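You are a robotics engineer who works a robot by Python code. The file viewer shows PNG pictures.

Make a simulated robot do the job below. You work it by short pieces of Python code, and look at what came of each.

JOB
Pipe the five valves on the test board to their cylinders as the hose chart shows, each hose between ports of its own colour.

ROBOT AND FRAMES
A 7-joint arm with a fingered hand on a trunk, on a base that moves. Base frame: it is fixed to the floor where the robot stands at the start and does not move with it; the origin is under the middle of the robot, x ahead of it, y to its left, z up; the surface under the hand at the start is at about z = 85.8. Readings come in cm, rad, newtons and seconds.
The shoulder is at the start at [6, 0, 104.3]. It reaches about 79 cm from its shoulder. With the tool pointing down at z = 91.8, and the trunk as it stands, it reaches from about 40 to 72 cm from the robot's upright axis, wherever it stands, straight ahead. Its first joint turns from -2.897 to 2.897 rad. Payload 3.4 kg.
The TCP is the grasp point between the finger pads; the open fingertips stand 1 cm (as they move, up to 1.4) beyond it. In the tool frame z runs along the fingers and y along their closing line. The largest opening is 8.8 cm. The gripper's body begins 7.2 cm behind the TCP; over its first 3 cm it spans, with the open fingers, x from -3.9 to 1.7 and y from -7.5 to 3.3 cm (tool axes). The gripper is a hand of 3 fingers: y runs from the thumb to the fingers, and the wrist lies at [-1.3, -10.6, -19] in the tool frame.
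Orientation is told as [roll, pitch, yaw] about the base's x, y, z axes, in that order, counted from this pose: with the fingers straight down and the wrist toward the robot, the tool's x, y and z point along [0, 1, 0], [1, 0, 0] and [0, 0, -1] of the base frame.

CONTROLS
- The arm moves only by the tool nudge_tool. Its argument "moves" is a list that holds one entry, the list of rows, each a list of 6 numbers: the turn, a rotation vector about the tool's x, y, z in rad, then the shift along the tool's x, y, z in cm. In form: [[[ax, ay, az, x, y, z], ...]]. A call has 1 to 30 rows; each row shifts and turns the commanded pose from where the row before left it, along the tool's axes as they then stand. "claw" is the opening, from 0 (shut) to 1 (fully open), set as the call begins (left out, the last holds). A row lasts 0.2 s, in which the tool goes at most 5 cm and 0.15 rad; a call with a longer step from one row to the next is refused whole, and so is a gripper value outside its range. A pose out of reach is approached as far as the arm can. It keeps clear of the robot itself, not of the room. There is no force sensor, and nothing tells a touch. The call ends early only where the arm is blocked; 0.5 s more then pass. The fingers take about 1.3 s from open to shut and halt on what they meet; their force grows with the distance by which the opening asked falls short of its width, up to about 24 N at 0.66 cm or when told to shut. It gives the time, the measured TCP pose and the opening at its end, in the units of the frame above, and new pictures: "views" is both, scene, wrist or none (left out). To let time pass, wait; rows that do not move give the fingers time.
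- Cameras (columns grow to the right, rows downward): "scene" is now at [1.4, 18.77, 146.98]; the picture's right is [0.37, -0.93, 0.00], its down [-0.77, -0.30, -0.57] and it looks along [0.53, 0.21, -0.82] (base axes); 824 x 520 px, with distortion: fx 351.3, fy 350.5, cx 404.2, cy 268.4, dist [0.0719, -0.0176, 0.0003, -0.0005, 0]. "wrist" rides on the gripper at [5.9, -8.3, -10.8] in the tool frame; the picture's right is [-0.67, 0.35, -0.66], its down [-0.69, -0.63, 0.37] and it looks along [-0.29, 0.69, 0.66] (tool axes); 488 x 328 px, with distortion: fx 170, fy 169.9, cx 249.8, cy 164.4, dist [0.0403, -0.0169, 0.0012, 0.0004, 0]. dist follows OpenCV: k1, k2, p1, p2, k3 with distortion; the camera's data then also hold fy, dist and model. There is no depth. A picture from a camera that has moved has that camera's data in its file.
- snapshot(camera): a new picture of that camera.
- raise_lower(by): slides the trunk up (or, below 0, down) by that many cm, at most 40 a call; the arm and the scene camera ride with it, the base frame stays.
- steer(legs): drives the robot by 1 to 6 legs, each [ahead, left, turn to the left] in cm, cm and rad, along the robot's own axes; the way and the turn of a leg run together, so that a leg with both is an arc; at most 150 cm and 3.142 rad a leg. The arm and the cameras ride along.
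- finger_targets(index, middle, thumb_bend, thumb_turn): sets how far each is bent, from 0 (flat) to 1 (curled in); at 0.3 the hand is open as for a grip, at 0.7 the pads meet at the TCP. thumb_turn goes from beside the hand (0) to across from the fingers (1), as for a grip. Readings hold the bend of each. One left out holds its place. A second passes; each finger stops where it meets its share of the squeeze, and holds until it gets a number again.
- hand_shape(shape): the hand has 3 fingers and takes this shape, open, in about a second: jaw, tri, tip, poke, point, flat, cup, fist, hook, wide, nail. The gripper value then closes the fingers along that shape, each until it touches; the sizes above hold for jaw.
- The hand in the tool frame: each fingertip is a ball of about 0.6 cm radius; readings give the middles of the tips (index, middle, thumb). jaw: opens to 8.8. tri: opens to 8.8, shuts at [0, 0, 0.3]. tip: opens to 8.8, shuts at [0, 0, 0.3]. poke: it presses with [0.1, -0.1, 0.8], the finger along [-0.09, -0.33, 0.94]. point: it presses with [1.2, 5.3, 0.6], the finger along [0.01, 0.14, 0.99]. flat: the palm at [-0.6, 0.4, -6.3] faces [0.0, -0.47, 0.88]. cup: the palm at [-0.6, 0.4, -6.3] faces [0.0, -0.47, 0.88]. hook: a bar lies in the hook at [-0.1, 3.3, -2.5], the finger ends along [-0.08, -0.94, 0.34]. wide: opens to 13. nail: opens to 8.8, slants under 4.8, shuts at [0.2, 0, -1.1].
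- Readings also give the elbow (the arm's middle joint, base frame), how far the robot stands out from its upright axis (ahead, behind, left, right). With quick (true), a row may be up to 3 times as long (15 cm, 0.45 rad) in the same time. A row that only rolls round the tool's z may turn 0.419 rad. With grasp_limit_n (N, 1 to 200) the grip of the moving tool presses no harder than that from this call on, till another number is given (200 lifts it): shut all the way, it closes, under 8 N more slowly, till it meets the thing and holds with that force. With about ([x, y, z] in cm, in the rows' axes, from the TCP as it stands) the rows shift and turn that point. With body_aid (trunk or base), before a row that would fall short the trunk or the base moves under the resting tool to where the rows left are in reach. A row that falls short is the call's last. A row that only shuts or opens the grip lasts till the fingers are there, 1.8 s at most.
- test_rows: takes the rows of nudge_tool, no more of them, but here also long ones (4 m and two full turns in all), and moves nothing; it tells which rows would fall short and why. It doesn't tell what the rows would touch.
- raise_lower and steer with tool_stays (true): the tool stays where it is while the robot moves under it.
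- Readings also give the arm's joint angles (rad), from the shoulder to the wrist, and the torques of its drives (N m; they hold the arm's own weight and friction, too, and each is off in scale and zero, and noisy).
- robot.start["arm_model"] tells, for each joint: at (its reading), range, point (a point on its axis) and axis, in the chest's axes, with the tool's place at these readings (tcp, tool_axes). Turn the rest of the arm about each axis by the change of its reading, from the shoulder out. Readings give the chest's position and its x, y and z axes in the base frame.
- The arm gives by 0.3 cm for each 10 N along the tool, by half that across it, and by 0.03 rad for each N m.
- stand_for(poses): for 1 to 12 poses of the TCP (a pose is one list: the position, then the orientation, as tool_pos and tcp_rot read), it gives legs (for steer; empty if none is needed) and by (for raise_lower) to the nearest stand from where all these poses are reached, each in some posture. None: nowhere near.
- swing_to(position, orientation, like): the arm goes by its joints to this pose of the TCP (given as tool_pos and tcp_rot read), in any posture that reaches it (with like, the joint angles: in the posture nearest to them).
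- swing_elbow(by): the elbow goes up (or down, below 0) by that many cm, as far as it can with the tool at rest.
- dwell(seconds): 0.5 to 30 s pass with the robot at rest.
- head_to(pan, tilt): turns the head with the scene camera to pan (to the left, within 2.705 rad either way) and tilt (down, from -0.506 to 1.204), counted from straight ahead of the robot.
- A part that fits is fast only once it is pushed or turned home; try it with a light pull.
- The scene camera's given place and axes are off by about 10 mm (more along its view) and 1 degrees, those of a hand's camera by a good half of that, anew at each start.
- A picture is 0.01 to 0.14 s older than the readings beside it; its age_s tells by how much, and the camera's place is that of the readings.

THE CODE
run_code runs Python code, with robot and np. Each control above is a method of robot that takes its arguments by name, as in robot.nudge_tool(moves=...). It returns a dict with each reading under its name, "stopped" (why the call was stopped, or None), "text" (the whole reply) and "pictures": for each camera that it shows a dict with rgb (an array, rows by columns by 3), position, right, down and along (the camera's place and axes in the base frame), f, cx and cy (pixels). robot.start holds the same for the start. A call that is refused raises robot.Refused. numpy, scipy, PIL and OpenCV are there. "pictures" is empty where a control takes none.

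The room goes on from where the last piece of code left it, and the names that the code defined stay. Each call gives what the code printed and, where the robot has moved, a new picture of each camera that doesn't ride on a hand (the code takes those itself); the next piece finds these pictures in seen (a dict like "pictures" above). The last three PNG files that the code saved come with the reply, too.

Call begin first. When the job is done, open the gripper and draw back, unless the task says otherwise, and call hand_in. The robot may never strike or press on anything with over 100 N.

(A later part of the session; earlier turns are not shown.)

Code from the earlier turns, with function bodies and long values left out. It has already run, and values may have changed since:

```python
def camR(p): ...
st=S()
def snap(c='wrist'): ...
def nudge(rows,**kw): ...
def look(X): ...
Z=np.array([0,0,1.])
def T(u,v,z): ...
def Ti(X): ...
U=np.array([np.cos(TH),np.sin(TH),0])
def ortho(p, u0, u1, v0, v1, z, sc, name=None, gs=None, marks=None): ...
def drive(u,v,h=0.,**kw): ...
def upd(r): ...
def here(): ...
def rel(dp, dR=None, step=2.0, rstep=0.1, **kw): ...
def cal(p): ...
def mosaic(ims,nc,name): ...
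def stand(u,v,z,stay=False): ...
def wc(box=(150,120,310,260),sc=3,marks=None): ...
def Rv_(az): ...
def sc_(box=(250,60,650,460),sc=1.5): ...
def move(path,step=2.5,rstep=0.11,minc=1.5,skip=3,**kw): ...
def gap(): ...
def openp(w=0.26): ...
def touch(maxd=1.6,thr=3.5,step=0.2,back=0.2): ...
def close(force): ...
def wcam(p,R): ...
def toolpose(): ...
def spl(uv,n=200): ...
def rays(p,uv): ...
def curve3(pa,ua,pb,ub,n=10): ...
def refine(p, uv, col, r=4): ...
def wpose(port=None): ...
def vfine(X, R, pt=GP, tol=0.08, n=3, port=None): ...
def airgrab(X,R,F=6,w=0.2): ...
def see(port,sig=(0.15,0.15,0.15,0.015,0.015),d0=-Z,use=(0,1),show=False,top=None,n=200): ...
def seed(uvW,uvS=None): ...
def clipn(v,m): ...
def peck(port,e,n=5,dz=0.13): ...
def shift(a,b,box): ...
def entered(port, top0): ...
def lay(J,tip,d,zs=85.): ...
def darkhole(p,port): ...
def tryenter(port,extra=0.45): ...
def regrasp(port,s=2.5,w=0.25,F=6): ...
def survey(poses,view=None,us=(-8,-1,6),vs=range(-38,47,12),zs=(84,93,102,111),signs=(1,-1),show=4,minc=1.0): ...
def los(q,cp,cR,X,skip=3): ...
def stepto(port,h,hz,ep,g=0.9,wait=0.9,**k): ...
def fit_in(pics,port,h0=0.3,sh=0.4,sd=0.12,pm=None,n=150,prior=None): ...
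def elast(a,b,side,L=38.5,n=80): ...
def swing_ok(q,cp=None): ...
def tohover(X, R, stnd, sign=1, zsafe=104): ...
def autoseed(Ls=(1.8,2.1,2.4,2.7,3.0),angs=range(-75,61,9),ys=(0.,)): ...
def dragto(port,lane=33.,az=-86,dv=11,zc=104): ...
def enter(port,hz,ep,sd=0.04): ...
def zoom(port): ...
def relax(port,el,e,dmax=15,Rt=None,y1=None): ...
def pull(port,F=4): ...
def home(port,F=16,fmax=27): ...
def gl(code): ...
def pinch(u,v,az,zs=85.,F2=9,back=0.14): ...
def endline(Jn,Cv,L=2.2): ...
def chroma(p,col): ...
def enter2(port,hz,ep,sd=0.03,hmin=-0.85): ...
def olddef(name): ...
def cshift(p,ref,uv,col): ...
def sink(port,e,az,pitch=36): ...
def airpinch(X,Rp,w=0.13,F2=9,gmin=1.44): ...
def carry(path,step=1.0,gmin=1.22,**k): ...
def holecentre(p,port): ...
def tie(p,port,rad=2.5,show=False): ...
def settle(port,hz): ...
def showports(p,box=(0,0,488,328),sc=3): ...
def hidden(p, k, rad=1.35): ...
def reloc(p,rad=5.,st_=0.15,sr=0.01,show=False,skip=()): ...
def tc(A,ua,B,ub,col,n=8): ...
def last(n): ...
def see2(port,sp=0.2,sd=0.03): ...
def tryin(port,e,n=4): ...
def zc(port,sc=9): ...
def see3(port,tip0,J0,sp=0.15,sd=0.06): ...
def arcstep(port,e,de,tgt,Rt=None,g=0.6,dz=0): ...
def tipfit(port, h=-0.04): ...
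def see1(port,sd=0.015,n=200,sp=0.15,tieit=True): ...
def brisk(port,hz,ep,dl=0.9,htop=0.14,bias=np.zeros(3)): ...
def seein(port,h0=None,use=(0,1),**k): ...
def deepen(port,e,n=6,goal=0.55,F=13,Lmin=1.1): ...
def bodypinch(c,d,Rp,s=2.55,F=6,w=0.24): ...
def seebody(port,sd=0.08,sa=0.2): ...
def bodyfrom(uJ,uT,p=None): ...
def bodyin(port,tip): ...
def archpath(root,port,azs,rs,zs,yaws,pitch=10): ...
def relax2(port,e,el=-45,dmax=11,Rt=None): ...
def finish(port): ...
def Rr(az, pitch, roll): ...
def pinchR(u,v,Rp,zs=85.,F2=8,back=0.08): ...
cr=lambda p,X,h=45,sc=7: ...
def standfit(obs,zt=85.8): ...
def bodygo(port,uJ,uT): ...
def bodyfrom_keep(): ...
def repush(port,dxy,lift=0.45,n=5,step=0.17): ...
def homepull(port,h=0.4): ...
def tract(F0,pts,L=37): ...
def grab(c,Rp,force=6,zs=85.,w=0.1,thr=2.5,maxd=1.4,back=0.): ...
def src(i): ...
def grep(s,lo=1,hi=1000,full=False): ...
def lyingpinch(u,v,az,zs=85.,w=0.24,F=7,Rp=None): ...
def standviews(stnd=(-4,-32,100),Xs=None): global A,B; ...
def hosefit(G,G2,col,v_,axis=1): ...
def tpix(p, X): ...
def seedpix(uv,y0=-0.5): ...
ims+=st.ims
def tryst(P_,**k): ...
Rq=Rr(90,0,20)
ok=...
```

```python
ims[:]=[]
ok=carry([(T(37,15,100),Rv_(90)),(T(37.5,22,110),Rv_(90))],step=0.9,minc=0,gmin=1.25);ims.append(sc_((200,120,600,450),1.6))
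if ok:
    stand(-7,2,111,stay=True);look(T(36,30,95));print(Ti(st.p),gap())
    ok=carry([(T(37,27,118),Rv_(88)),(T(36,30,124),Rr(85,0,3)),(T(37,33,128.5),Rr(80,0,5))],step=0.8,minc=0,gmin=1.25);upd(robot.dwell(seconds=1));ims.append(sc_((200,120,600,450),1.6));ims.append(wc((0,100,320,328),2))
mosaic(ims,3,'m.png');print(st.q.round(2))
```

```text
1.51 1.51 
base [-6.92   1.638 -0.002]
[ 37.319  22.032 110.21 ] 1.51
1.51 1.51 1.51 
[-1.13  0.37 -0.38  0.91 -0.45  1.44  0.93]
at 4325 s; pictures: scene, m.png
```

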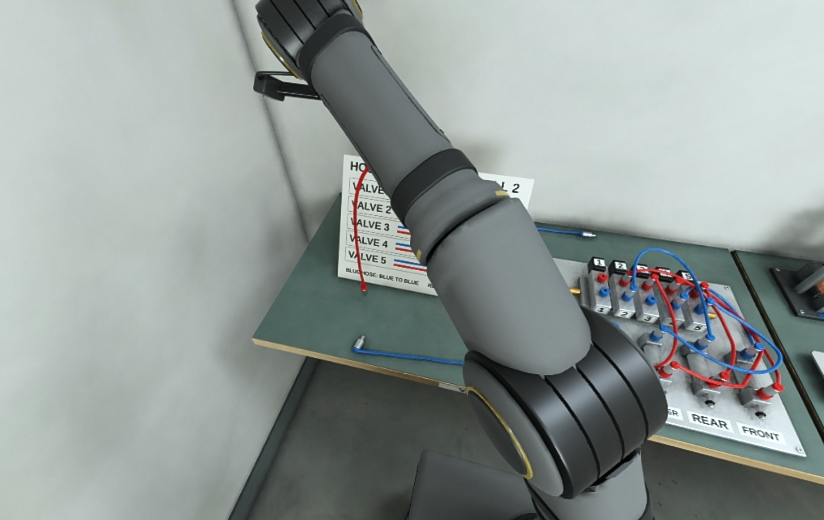

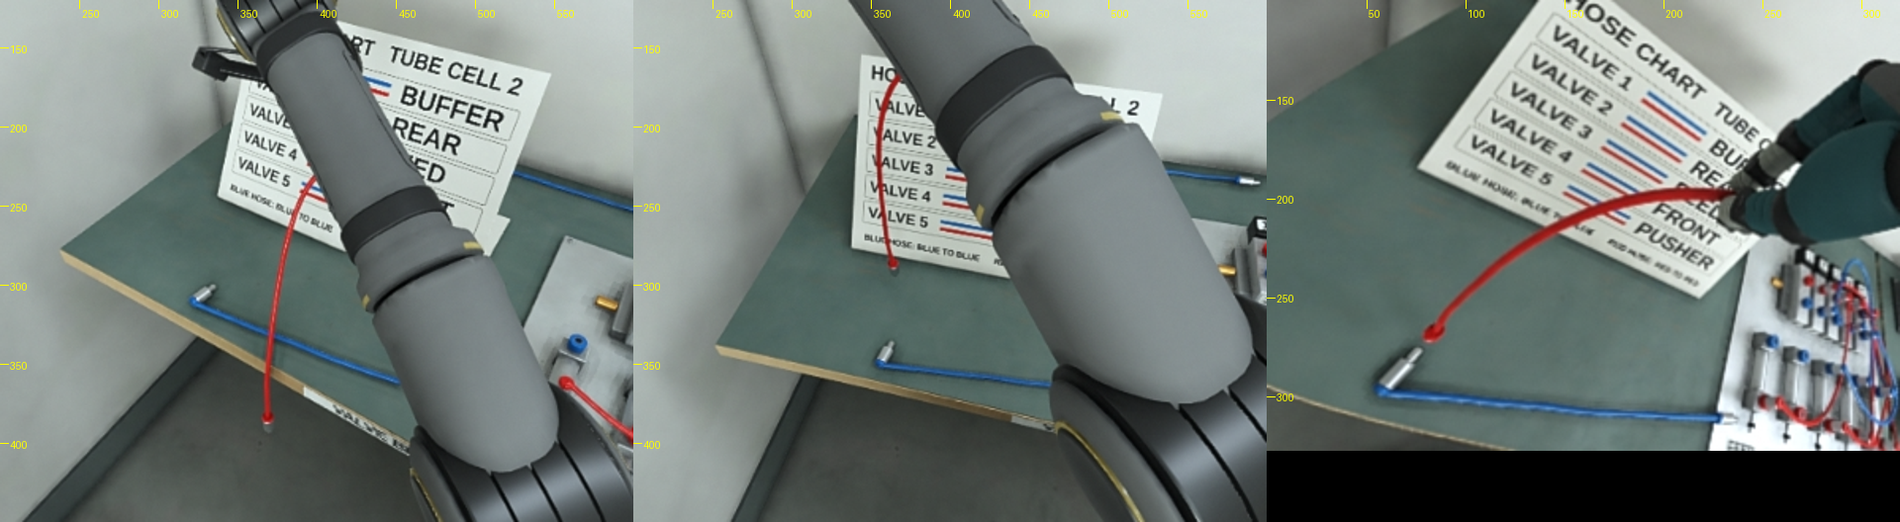

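```python
ims[:]=[]
drive(-7,8);look(T(36,34,92));print(Ti(st.p))
def plan_view():
    S=reloc(cal(snap('scene')),2.,0.1,0.003);return ortho(S,20,50,0,60,85.6,15,None,gs=5)
for p_ in [(37.5,40,126),(37.5,37,123),(37.5,33,120)]:
    ok=carry([(T(*p_),Rr(72,0,3))],step=0.8,minc=0,gmin=1.25);upd(robot.dwell(seconds=0.6));ims.append(plan_view());here();ims.append(ortho(st.wp,20,50,0,60,85.6,15,None,gs=5))
mosaic(ims,2,'m.png');print(st.q.round(2))
```

```text
base [-6.927  8.245 -0.005]
[ 36.887  39.208 128.69 ]
1.51 
1.51 
1.51 
[-1.16  0.16 -0.42  1.46 -0.57  1.21  1.18]
at 4343 s; pictures: scene, m.png
```

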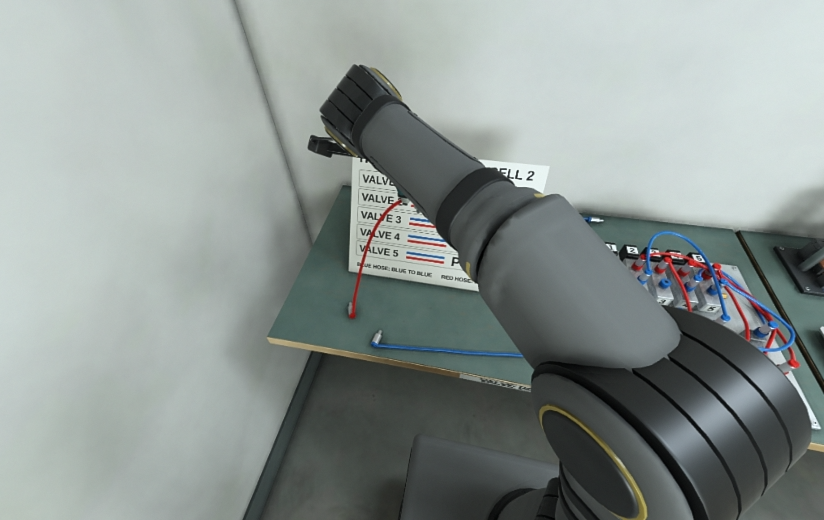

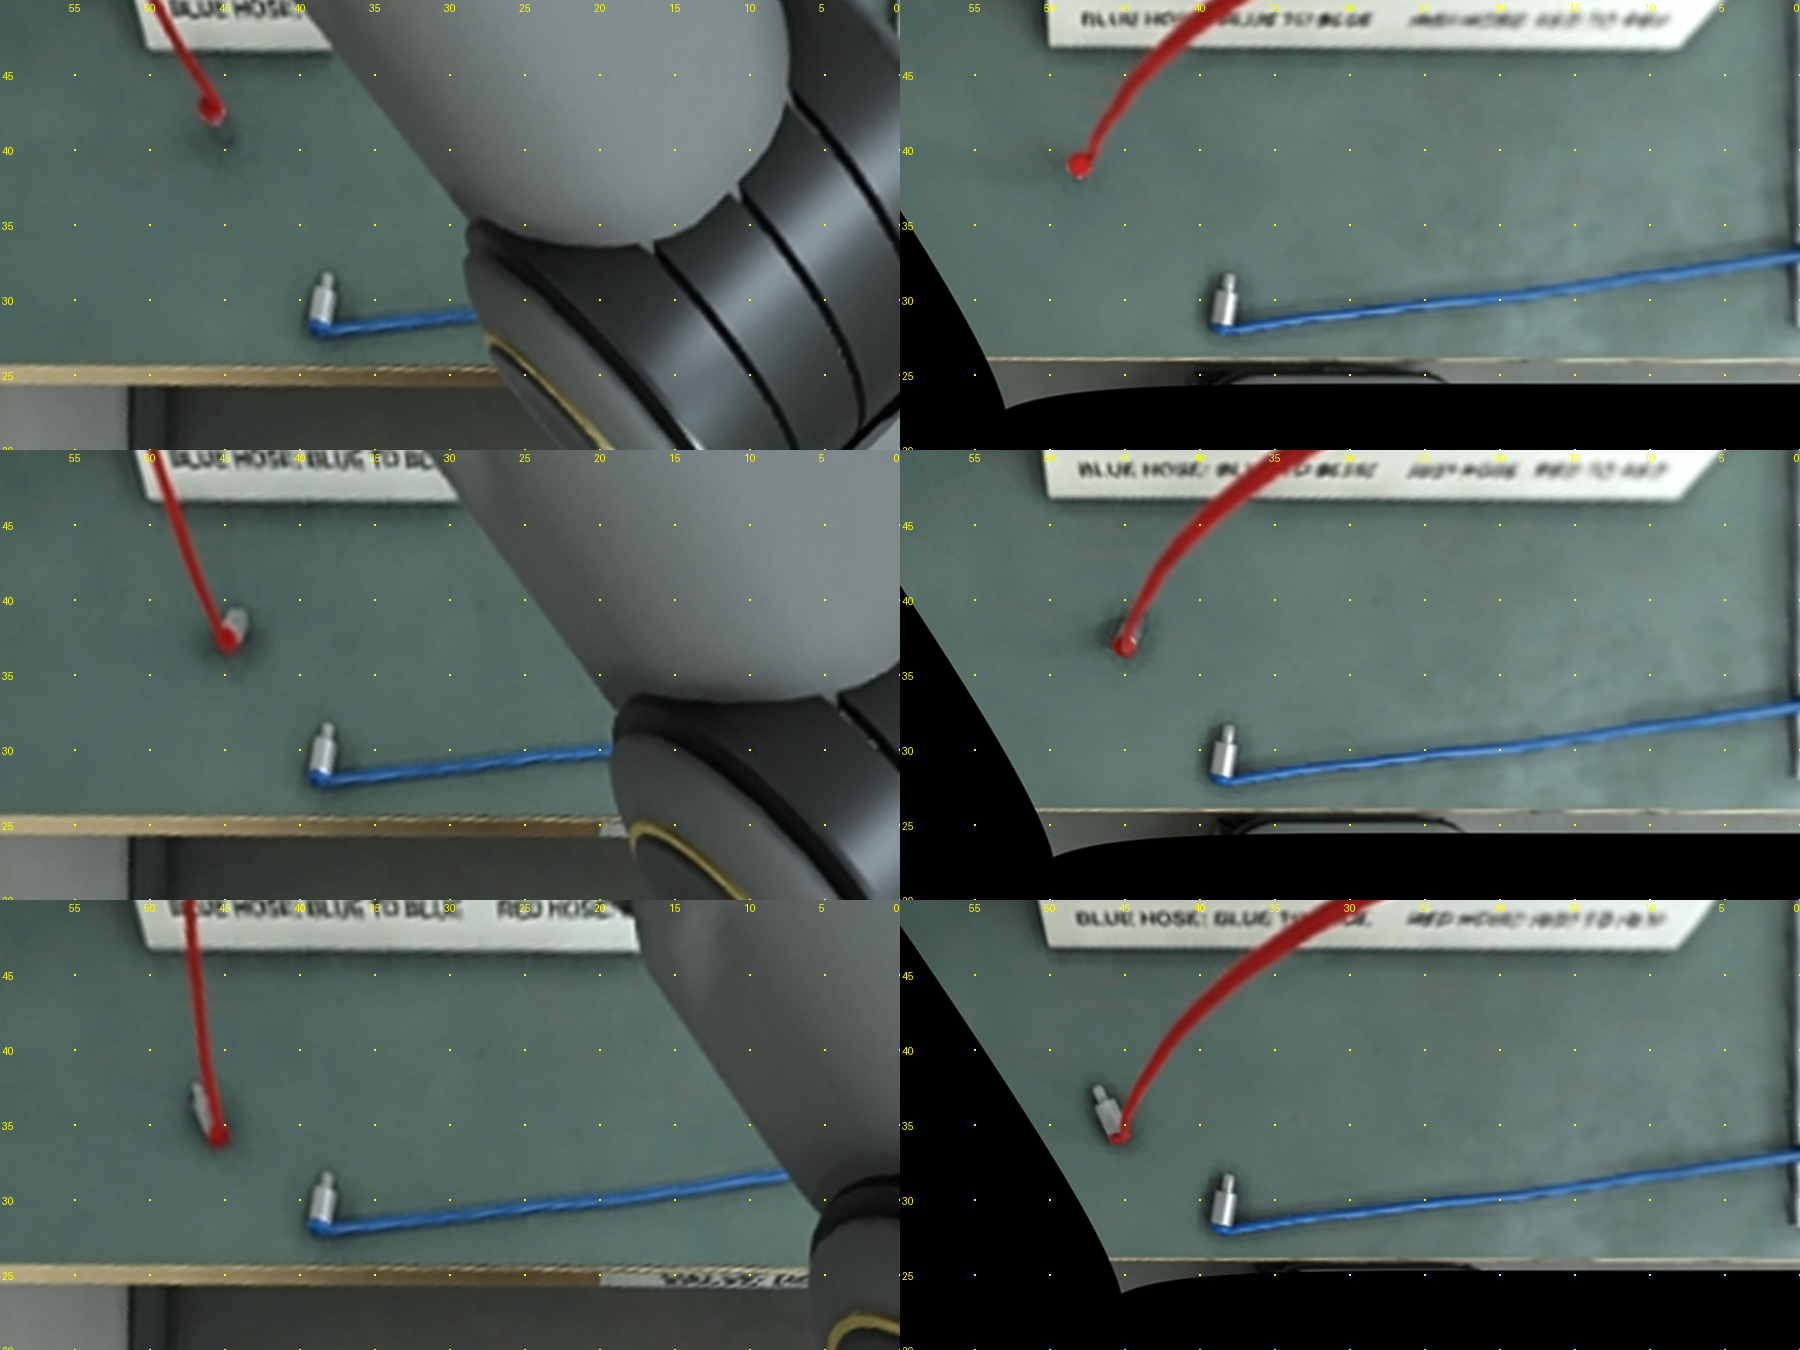

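```python
ims[:]=[]
for p_ in [(38,25,116),(38,19,111)]:
    ok=carry([(T(*p_),Rr(70,0,8))],step=0.8,minc=0,gmin=1.25);upd(robot.dwell(seconds=0.5));ims.append(plan_view());here();ims.append(ortho(st.wp,20,50,0,60,85.6,15,None,gs=5))
mosaic(ims,2,'m.png');print(st.q.round(2))
```

```text
1.51 
1.51 
[-1.03 -0.16 -0.49  2.1  -0.93  0.84  1.4 ]
at 4350 s; pictures: scene, m.png
```

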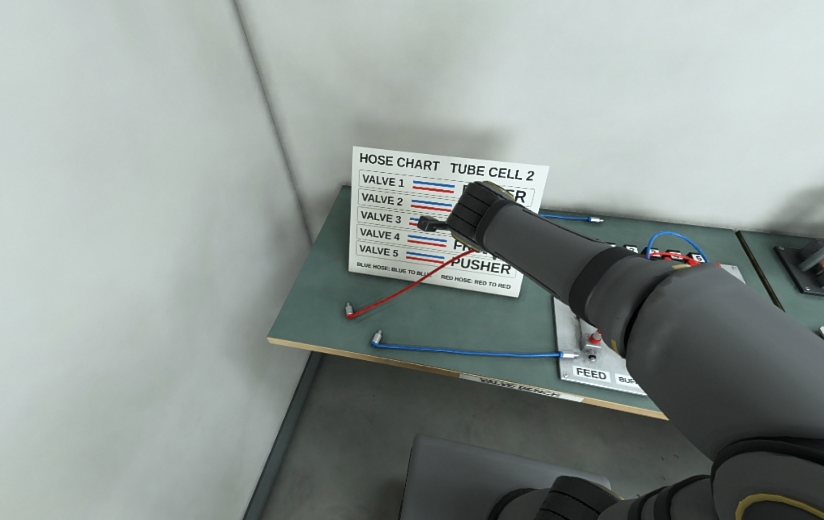

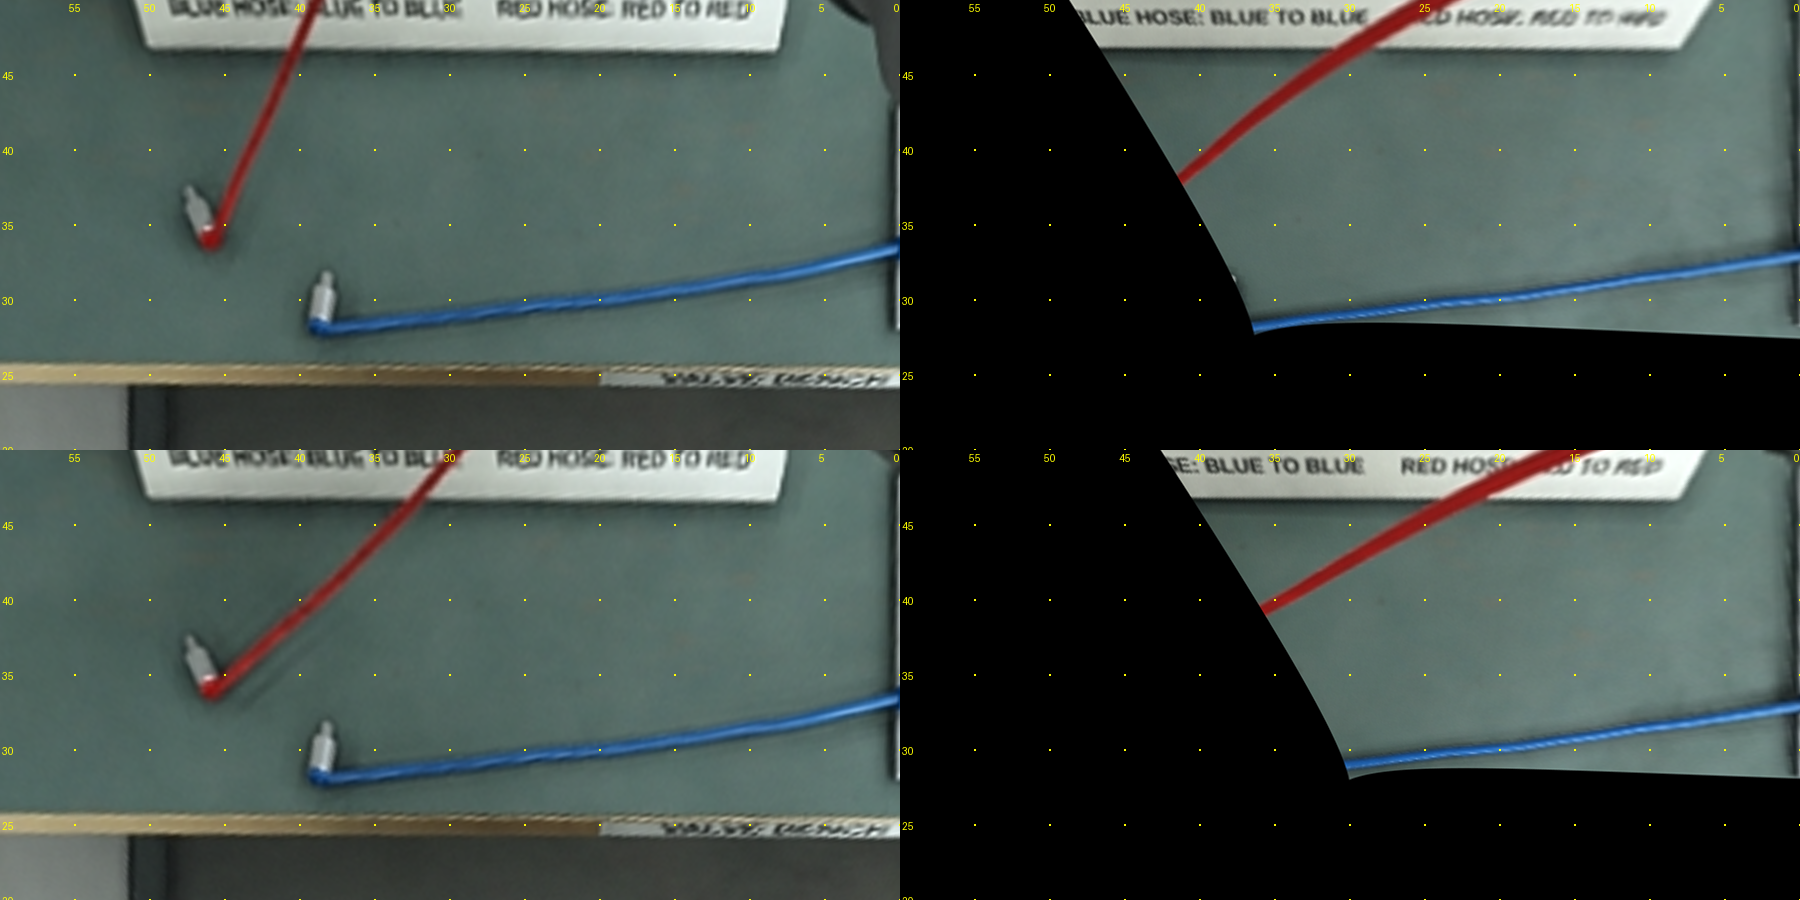

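```python
ims[:]=[]
stand(-5,-20,100,stay=True);print(Ti(st.p),gap());look(T(36,24,88))
ok=carry([(T(38,13.5,104),Rr(72,0,5)),(T(38.5,10,97),Rv_(76)),(T(39,7,90),Rv_(80))],step=0.9,minc=0,gmin=1.25);ims.append(plan_view());ims.append(wc((160,130,340,290),2.8))
ok=ok and carry([(T(39,7,88.6),Rv_(80)),(T(38.2,7.9,88.0),Rv_(80)),(T(37.3,8.9,87.2),Rv_(80)),(T(36.7,9.6,86.2),Rv_(80))],step=0.5,minc=-2,gmin=1.25);ims.append(plan_view());ims.append(wc((160,130,340,290),2.8))
mosaic(ims,2,'m.png')
```

```text
base [ -5.164 -19.291  -0.006]
[ 37.948  19.497 110.78 ] 1.51
1.51 1.51 1.44 
1.44 1.48 1.44 1.44
at 4376 s; pictures: scene, m.png
```

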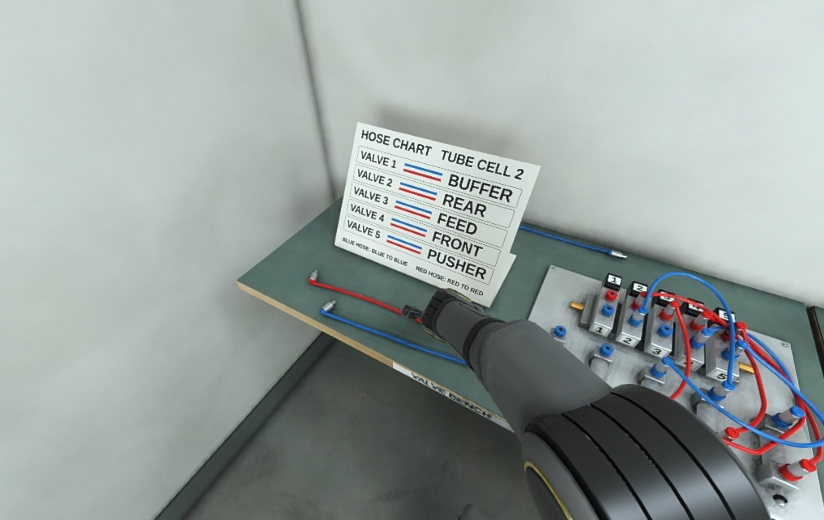

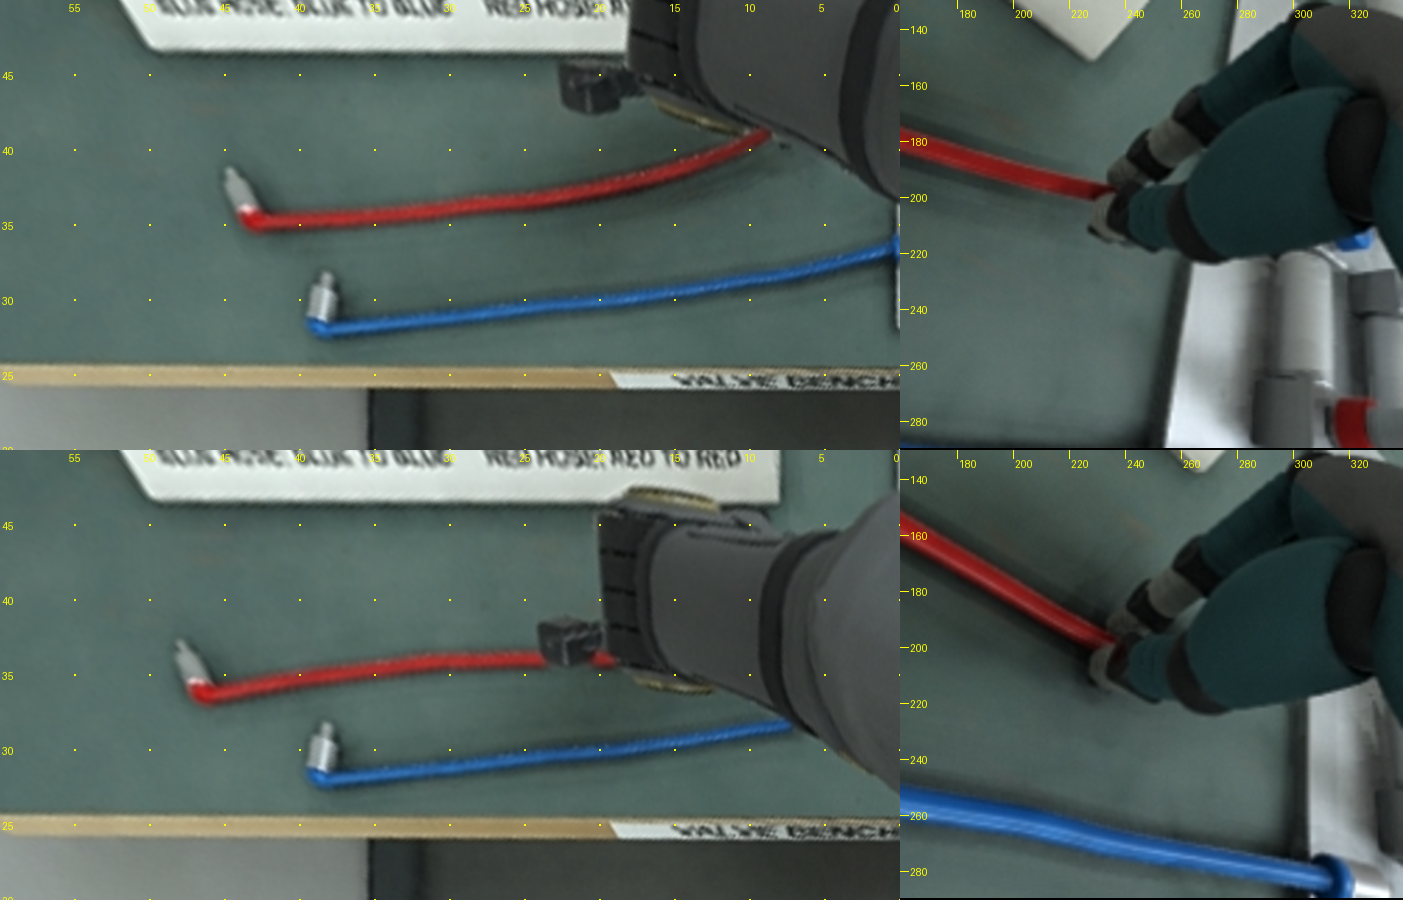

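```python
ims[:]=[];openp(0.16);move([(st.p+Z*3,st.R)],minc=-3,step=1);move([(T(39,2,102),Rv_(88))],minc=-3);wpose();ims.append(ortho(st.W,26,46,-6,22,85.7,28));ims.append(plan_view());mosaic(ims,2,'m.png')
last('pinchR')
for roll in (18,25):
    Rq=Rr(90,0,roll);print(roll)
    o=survey([(T(72,-8.7,108),Rq),(T(76.5,-8.7,92),Rq),(T(77.4,-8.7,86),Rq),(T(76.5,-12,100),Rq),(T(74,-20,112),Rq)],us=(6,),vs=(-38,-30,-22,-14,-6),zs=(93,100,106,111),signs=(1,),minc=-2,show=4)
```

```text
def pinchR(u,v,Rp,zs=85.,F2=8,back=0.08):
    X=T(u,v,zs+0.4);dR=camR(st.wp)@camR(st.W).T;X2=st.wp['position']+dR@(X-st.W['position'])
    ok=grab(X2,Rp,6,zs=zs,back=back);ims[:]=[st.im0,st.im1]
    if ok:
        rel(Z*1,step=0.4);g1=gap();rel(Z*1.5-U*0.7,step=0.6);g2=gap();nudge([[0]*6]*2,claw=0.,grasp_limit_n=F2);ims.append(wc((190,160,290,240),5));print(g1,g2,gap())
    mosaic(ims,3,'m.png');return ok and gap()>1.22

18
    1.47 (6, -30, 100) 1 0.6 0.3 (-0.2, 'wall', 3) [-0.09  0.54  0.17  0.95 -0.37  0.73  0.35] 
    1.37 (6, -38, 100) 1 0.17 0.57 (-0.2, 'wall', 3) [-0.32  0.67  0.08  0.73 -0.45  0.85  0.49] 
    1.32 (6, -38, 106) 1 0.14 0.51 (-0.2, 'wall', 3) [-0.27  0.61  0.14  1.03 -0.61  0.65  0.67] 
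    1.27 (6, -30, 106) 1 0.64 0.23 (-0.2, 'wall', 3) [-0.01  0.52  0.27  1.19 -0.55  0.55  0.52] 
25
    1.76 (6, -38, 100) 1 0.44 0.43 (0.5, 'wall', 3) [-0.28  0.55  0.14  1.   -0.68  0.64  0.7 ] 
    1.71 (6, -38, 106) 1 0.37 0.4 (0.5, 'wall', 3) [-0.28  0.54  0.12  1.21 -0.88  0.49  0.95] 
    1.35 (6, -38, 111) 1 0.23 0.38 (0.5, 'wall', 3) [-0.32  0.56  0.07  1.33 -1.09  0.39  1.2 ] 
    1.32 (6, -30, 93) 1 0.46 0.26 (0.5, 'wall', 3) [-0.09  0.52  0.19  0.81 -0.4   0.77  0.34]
at 4381 s; pictures: scene, m.png
```

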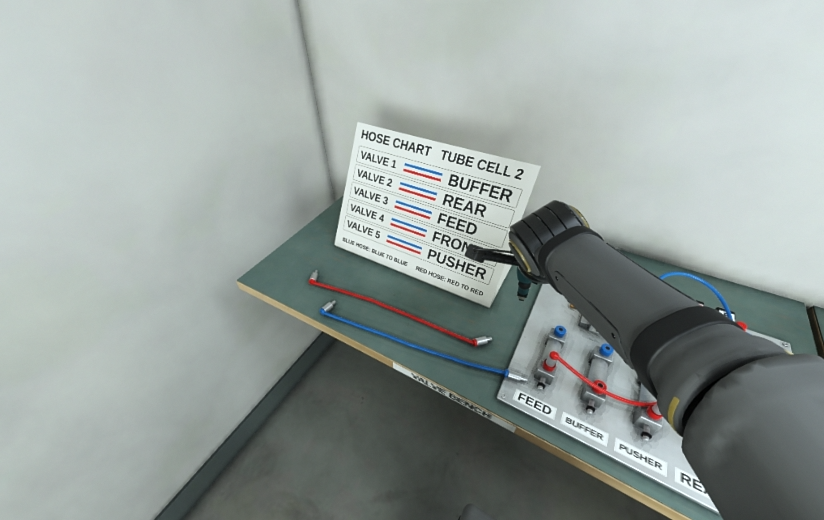

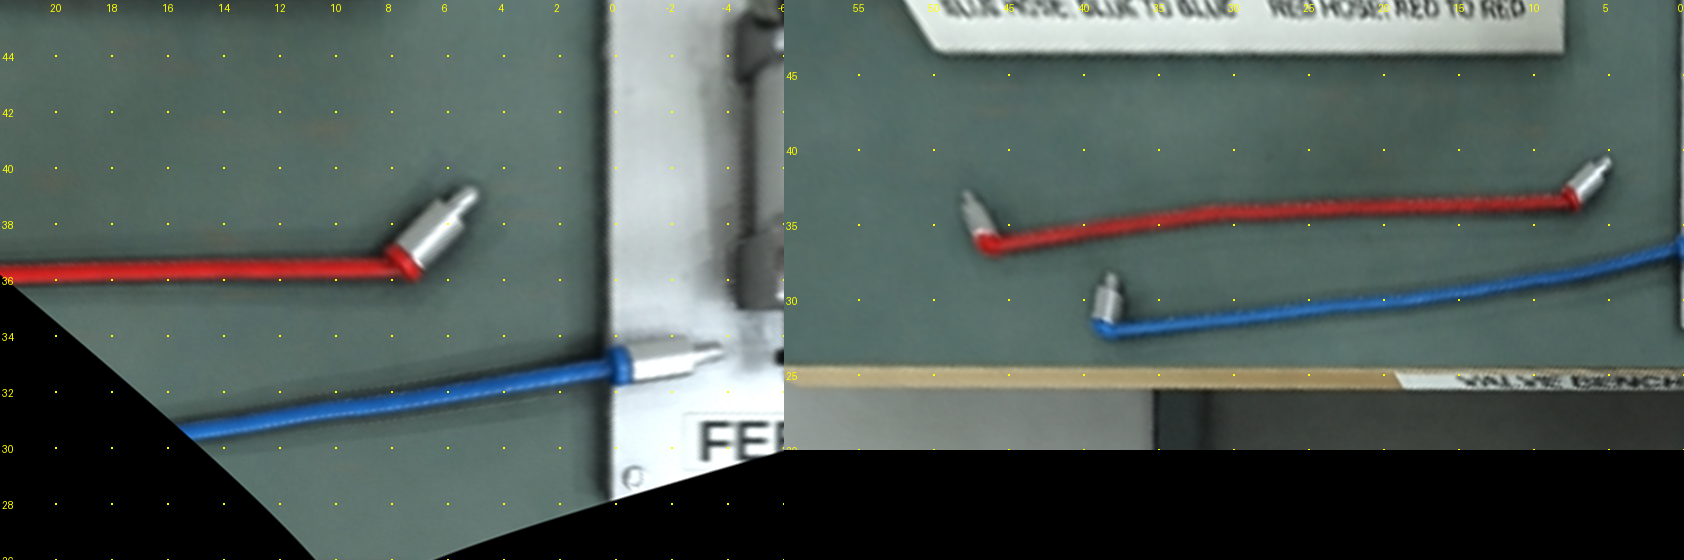

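```python
Rq=Rr(90,0,18)
move([(T(42,-4,109),Rv_(90))],minc=0);stand(6,-33,102,stay=True);openp(0.12)
move([(T(56,-7,110),Rr(90,0,10)),(T(72,-8.7,106),Rq),(T(75,-8.7,98),Rq)],minc=-1);move([(T(76.3,-8.7,91.5),Rq)],minc=-1,step=1.5);upd(robot.dwell(seconds=0.5));wpose();print(list(st.W.get('m',[])),Ti(st.tp));b=ortho(st.W,70,82,-17,-2,85.6,50)
look(T(70,-10,96));mosaic([b,sc_((300,180,520,370),3.5)],2,'m.png')
```

```text
base [  5.911 -33.478  -0.006]
through err [-0.374 -0.161 -0.07 ]
[] [76.499 -8.869 91.398]
at 4399 s; pictures: scene, m.png
```

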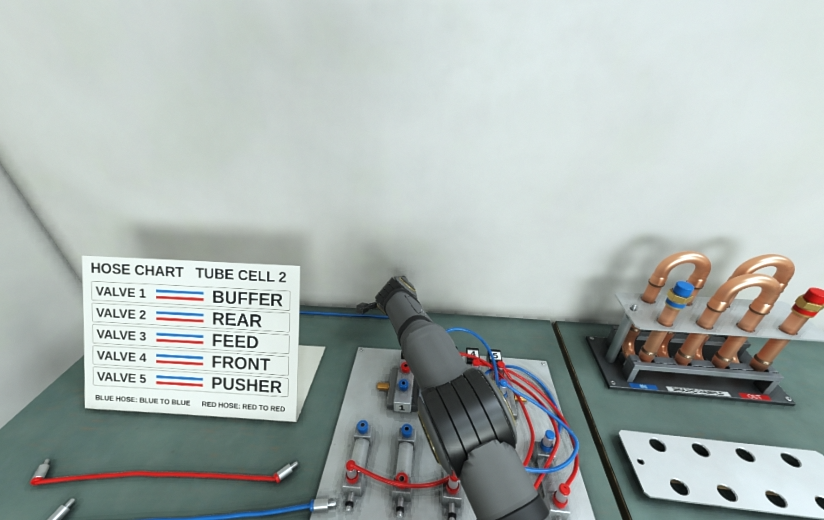

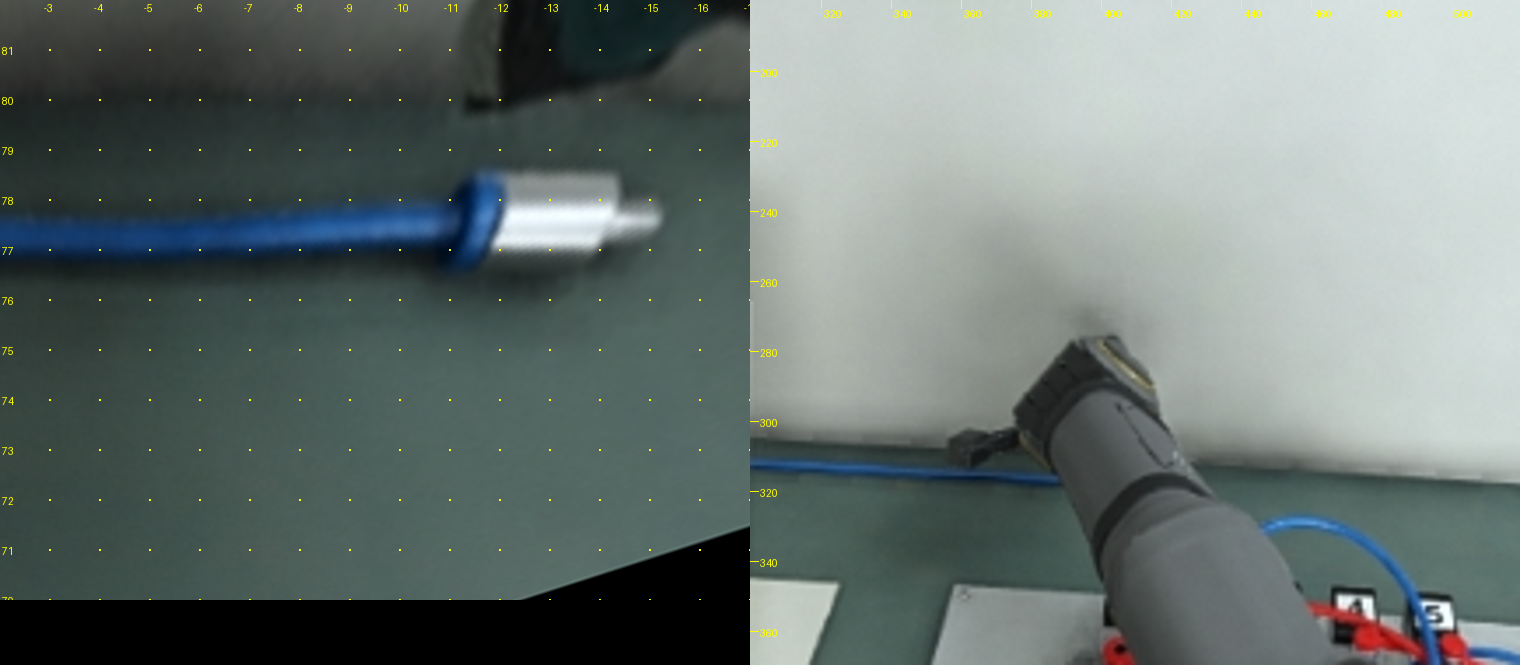

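```python
X=T(77.45,-9.3,85.4);dR=camR(st.wp)@camR(st.W).T;X2=st.wp['position']+dR@(X-st.W['position'])
ok=grab(X2,Rr(92,0,18),6,zs=85.1,back=0.05);ims[:]=[st.im0,st.im1];print(ok,st.r['fingertips'])
if gap()>1.15 and gap()<1.8:
    rel(Z*0.3,step=0.2);rel(-U*4,step=0.5);ims.append(wc((190,160,290,240),5));print(gap());rel(-Z*0.2,step=0.2)
    nudge([[0]*6]*3,claw=0.14,grasp_limit_n=200);upd(robot.dwell(seconds=0.5));rel(Z*3,step=0.8)
    move([(T(73.5,-9.3,91.5),Rv_(92))],minc=-1);upd(robot.dwell(seconds=0.5));wpose();ims.append(ortho(st.W,68,81,-17,0,85.6,50))
mosaic(ims,3,'m.png')
```

```text
touch at z 86.02 F 3.5
err [-0.03 -0.24 -0.32] open 2.02
gap 0.99 [[0.01, 0.5, 0.39], [-0.61, -0.12, -4.88], [-0.02, -0.49, 0.33]]
False [[0.01, 0.5, 0.39], [-0.61, -0.12, -4.88], [-0.02, -0.49, 0.33]]
at 4409 s; pictures: scene, m.png
```

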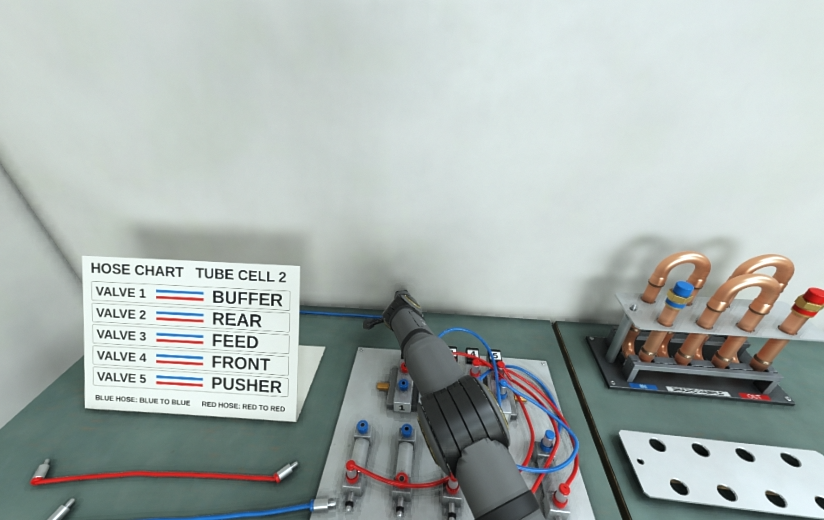

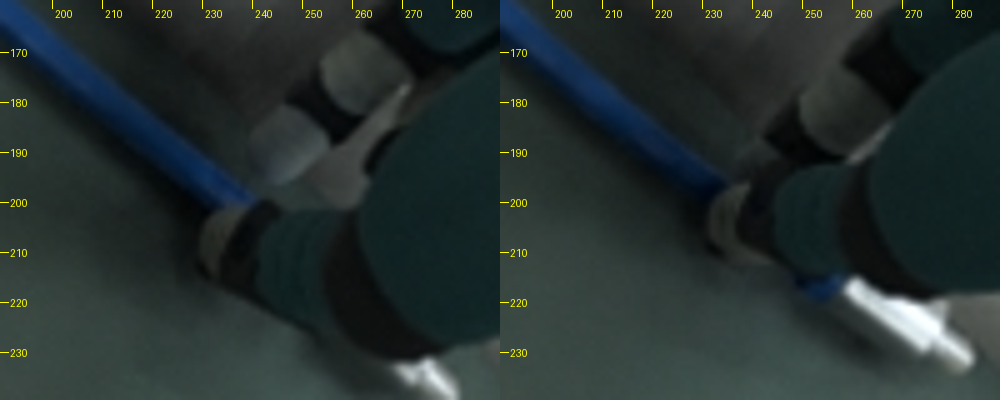

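```python
ims[:]=[];nudge([[0]*6]*3,claw=0.07,grasp_limit_n=200);upd(robot.dwell(seconds=0.8));print(gap())
touch(0.6,thr=2.,back=0.05,step=0.1);ims.append(wc((190,160,290,240),5))
rel(-U*2,step=0.4);ims.append(wc((190,160,290,240),5));rel(-U*2.5,step=0.4);ims.append(wc((190,160,290,240),5))
nudge([[0]*6]*3,claw=0.14,grasp_limit_n=200);upd(robot.dwell(seconds=0.5));rel(Z*3,step=0.8)
move([(T(73.5,-9.3,91.5),Rv_(92))],minc=-1);upd(robot.dwell(seconds=0.5));wpose();ims.append(ortho(st.W,68,81,-17,0,85.6,50))
mosaic(ims,3,'m.png')
```

```text
1.7799999999999998
touch at z 85.99 F 3.6
at 4423 s; pictures: scene, m.png
```

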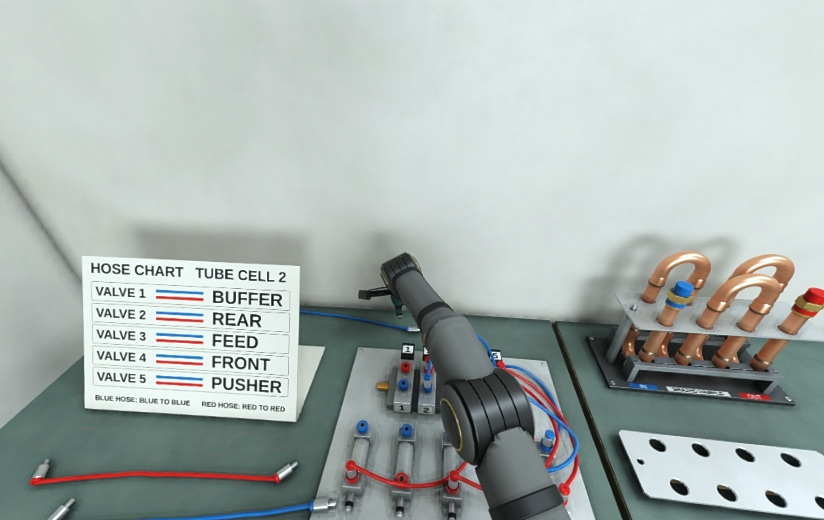

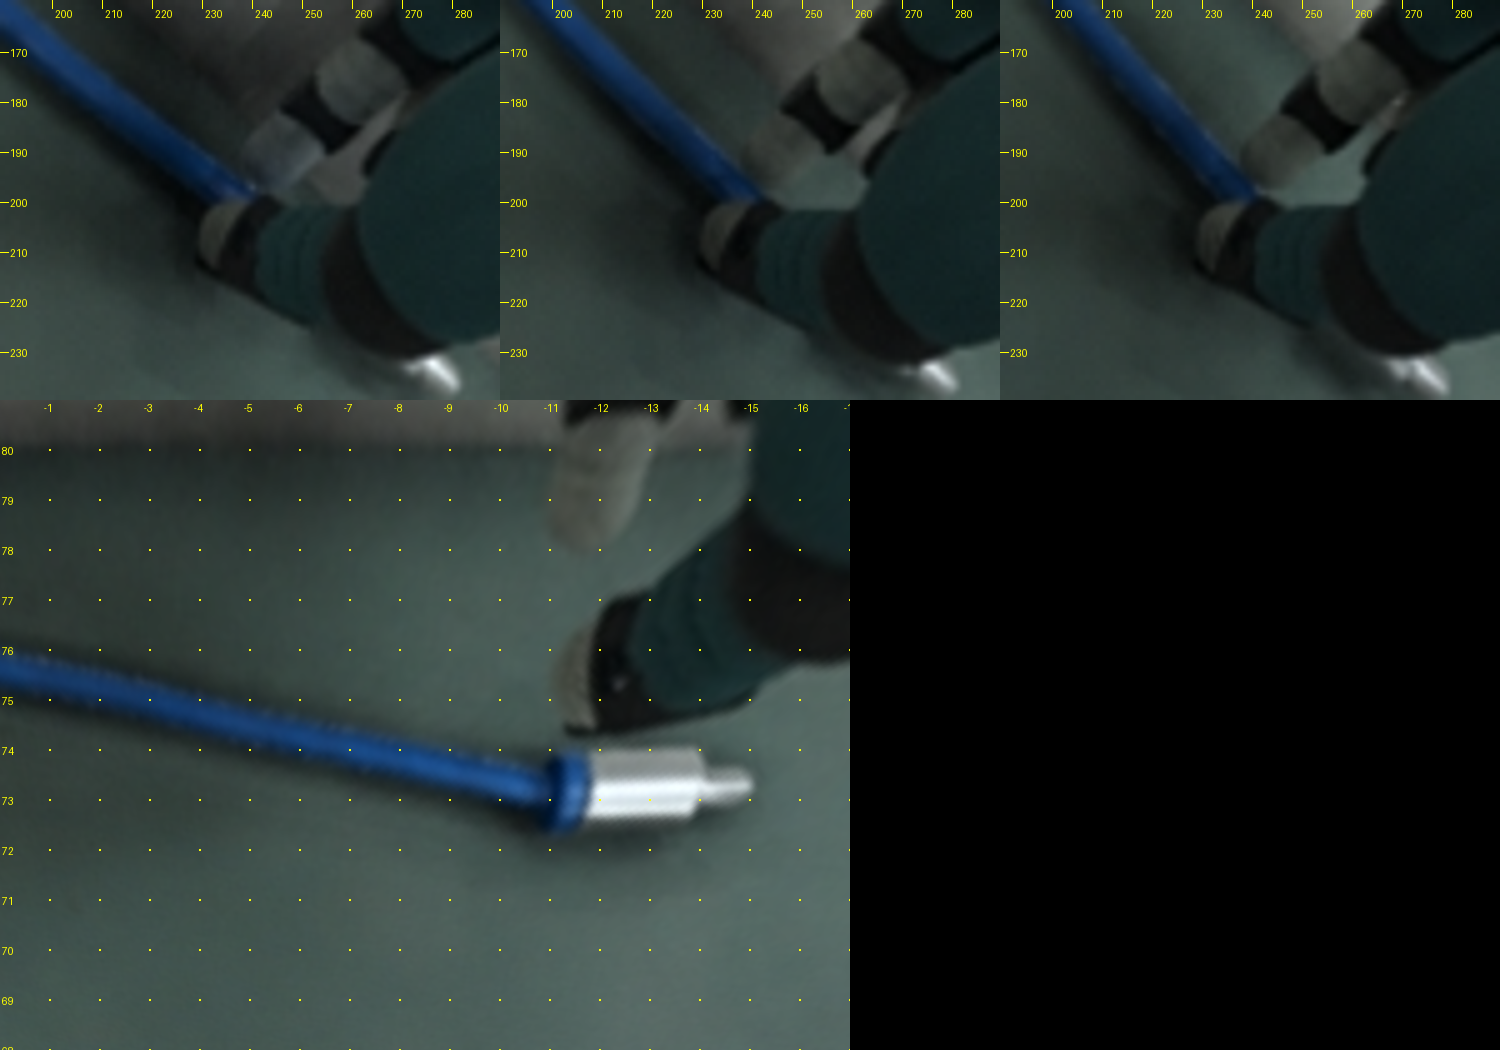

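```python
ok=pinch(73.58,-9.0,78,zs=85,back=0.02,F2=7);print(ok,st.r['fingertips'])
if ok:
    ok=carry([(T(73.5,-10,94),Rv_(79)),(T(73.5,-13,102),Rv_(80))],step=1.2,minc=-1.5,gmin=1.2);ims.append(wc((140,130,320,290),3));ims.append(sc_((250,180,520,380),2.4));print(st.r['fingertips']);mosaic(ims,3,'m.png')
```

```text
touch at z 85.72 F 3.2
err [-0.18 -0.04 -0.12] open 2.18
gap 1.37 [[0.13, 0.66, 0.38], [-0.67, -0.28, -4.7], [0.06, -0.71, 0.36]]
1.37 1.37 1.33
True [[0.45, 0.69, 0.45], [-0.7, -0.17, -4.94], [0.25, -0.64, 0.51]]
1.23 UNREACHABLE at [ 73.5 -12.   99.3] [-0.43  1.16 -0.05  0.24 -0.31  1.2   0.62] 0.14
Traceback (most recent call last):
  File "code540", line 3, in <module>
    ok=carry([(T(73.5,-10,94),Rv_(79)),(T(73.5,-13,102),Rv_(80))],step=1.2,minc=-1.5,gmin=1.2);ims.append(wc((140,130,320,290),3));ims.append(sc_((250,180,520,380),2.4));print(st.r['fingertips']);mosaic(ims,3,'m.png')
  File "code293", line 3, in carry
    move([w],step=step,rstep=0.06,**k);g=gap();print('%.2f'%g,end=' ')
    ~~~~^^^^^^^^^^^^^^^^^^^^^^^^^^^^^^
  File "code136", line 2, in move
    if not safe(path,minc,skip): raise RuntimeError('path refused')
                                 ^^^^^^^^^^^^^^^^^^^^^^^^^^^^^^^^^^
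RuntimeError: path refused
at 4444 s; pictures: scene, m.png
```

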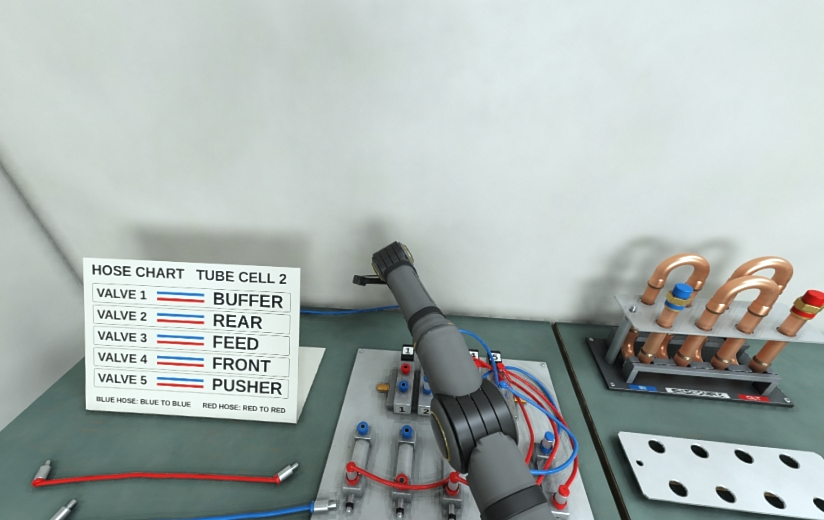

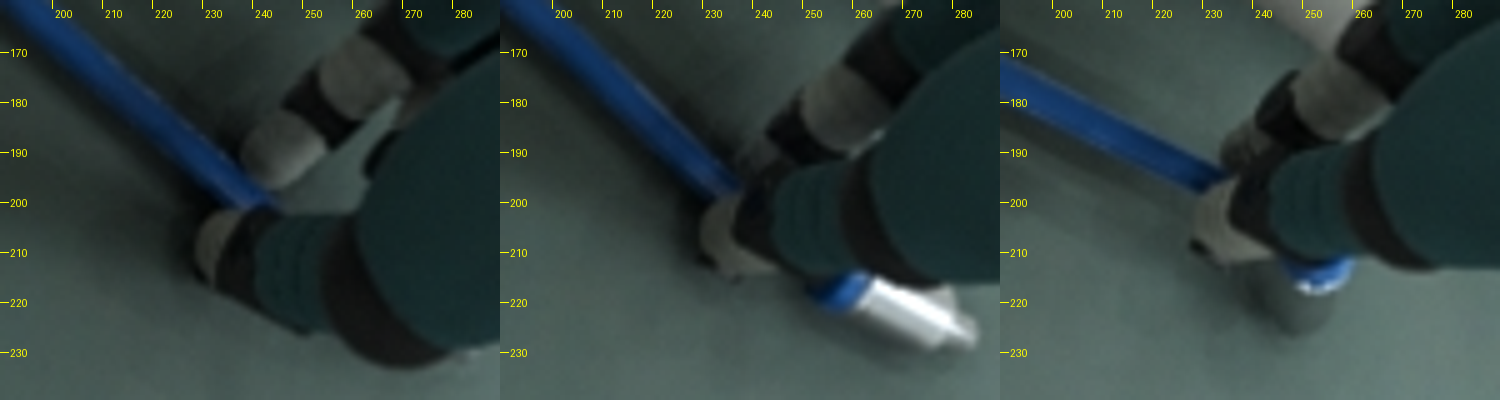

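```python
ims[:]=[]
ok=carry([(T(71.5,-15,90),Rv_(82)),(T(71.2,-15,88.4),Rv_(82)),(T(70.9,-13.8,87.6),Rv_(82)),(T(70.7,-12.4,86.2),Rv_(82))],step=0.6,minc=-2,gmin=1.1);ims.append(wc((190,160,290,240),5))
nudge([[0]*6]*3,claw=0.14,grasp_limit_n=200);upd(robot.dwell(seconds=0.5));rel(Z*3,step=0.8);move([(T(71,-12,91.5),Rv_(82))],minc=-1);stand(6,-28,105,stay=True);upd(robot.dwell(seconds=0.5));wpose();ims.append(ortho(st.W,65,78,-20,-2,85.6,50));mosaic(ims,2,'m.png')
```

```text
1.23 1.38 1.38 1.38 
base [  5.841 -27.943  -0.014]
at 4462 s; pictures: scene, m.png
```

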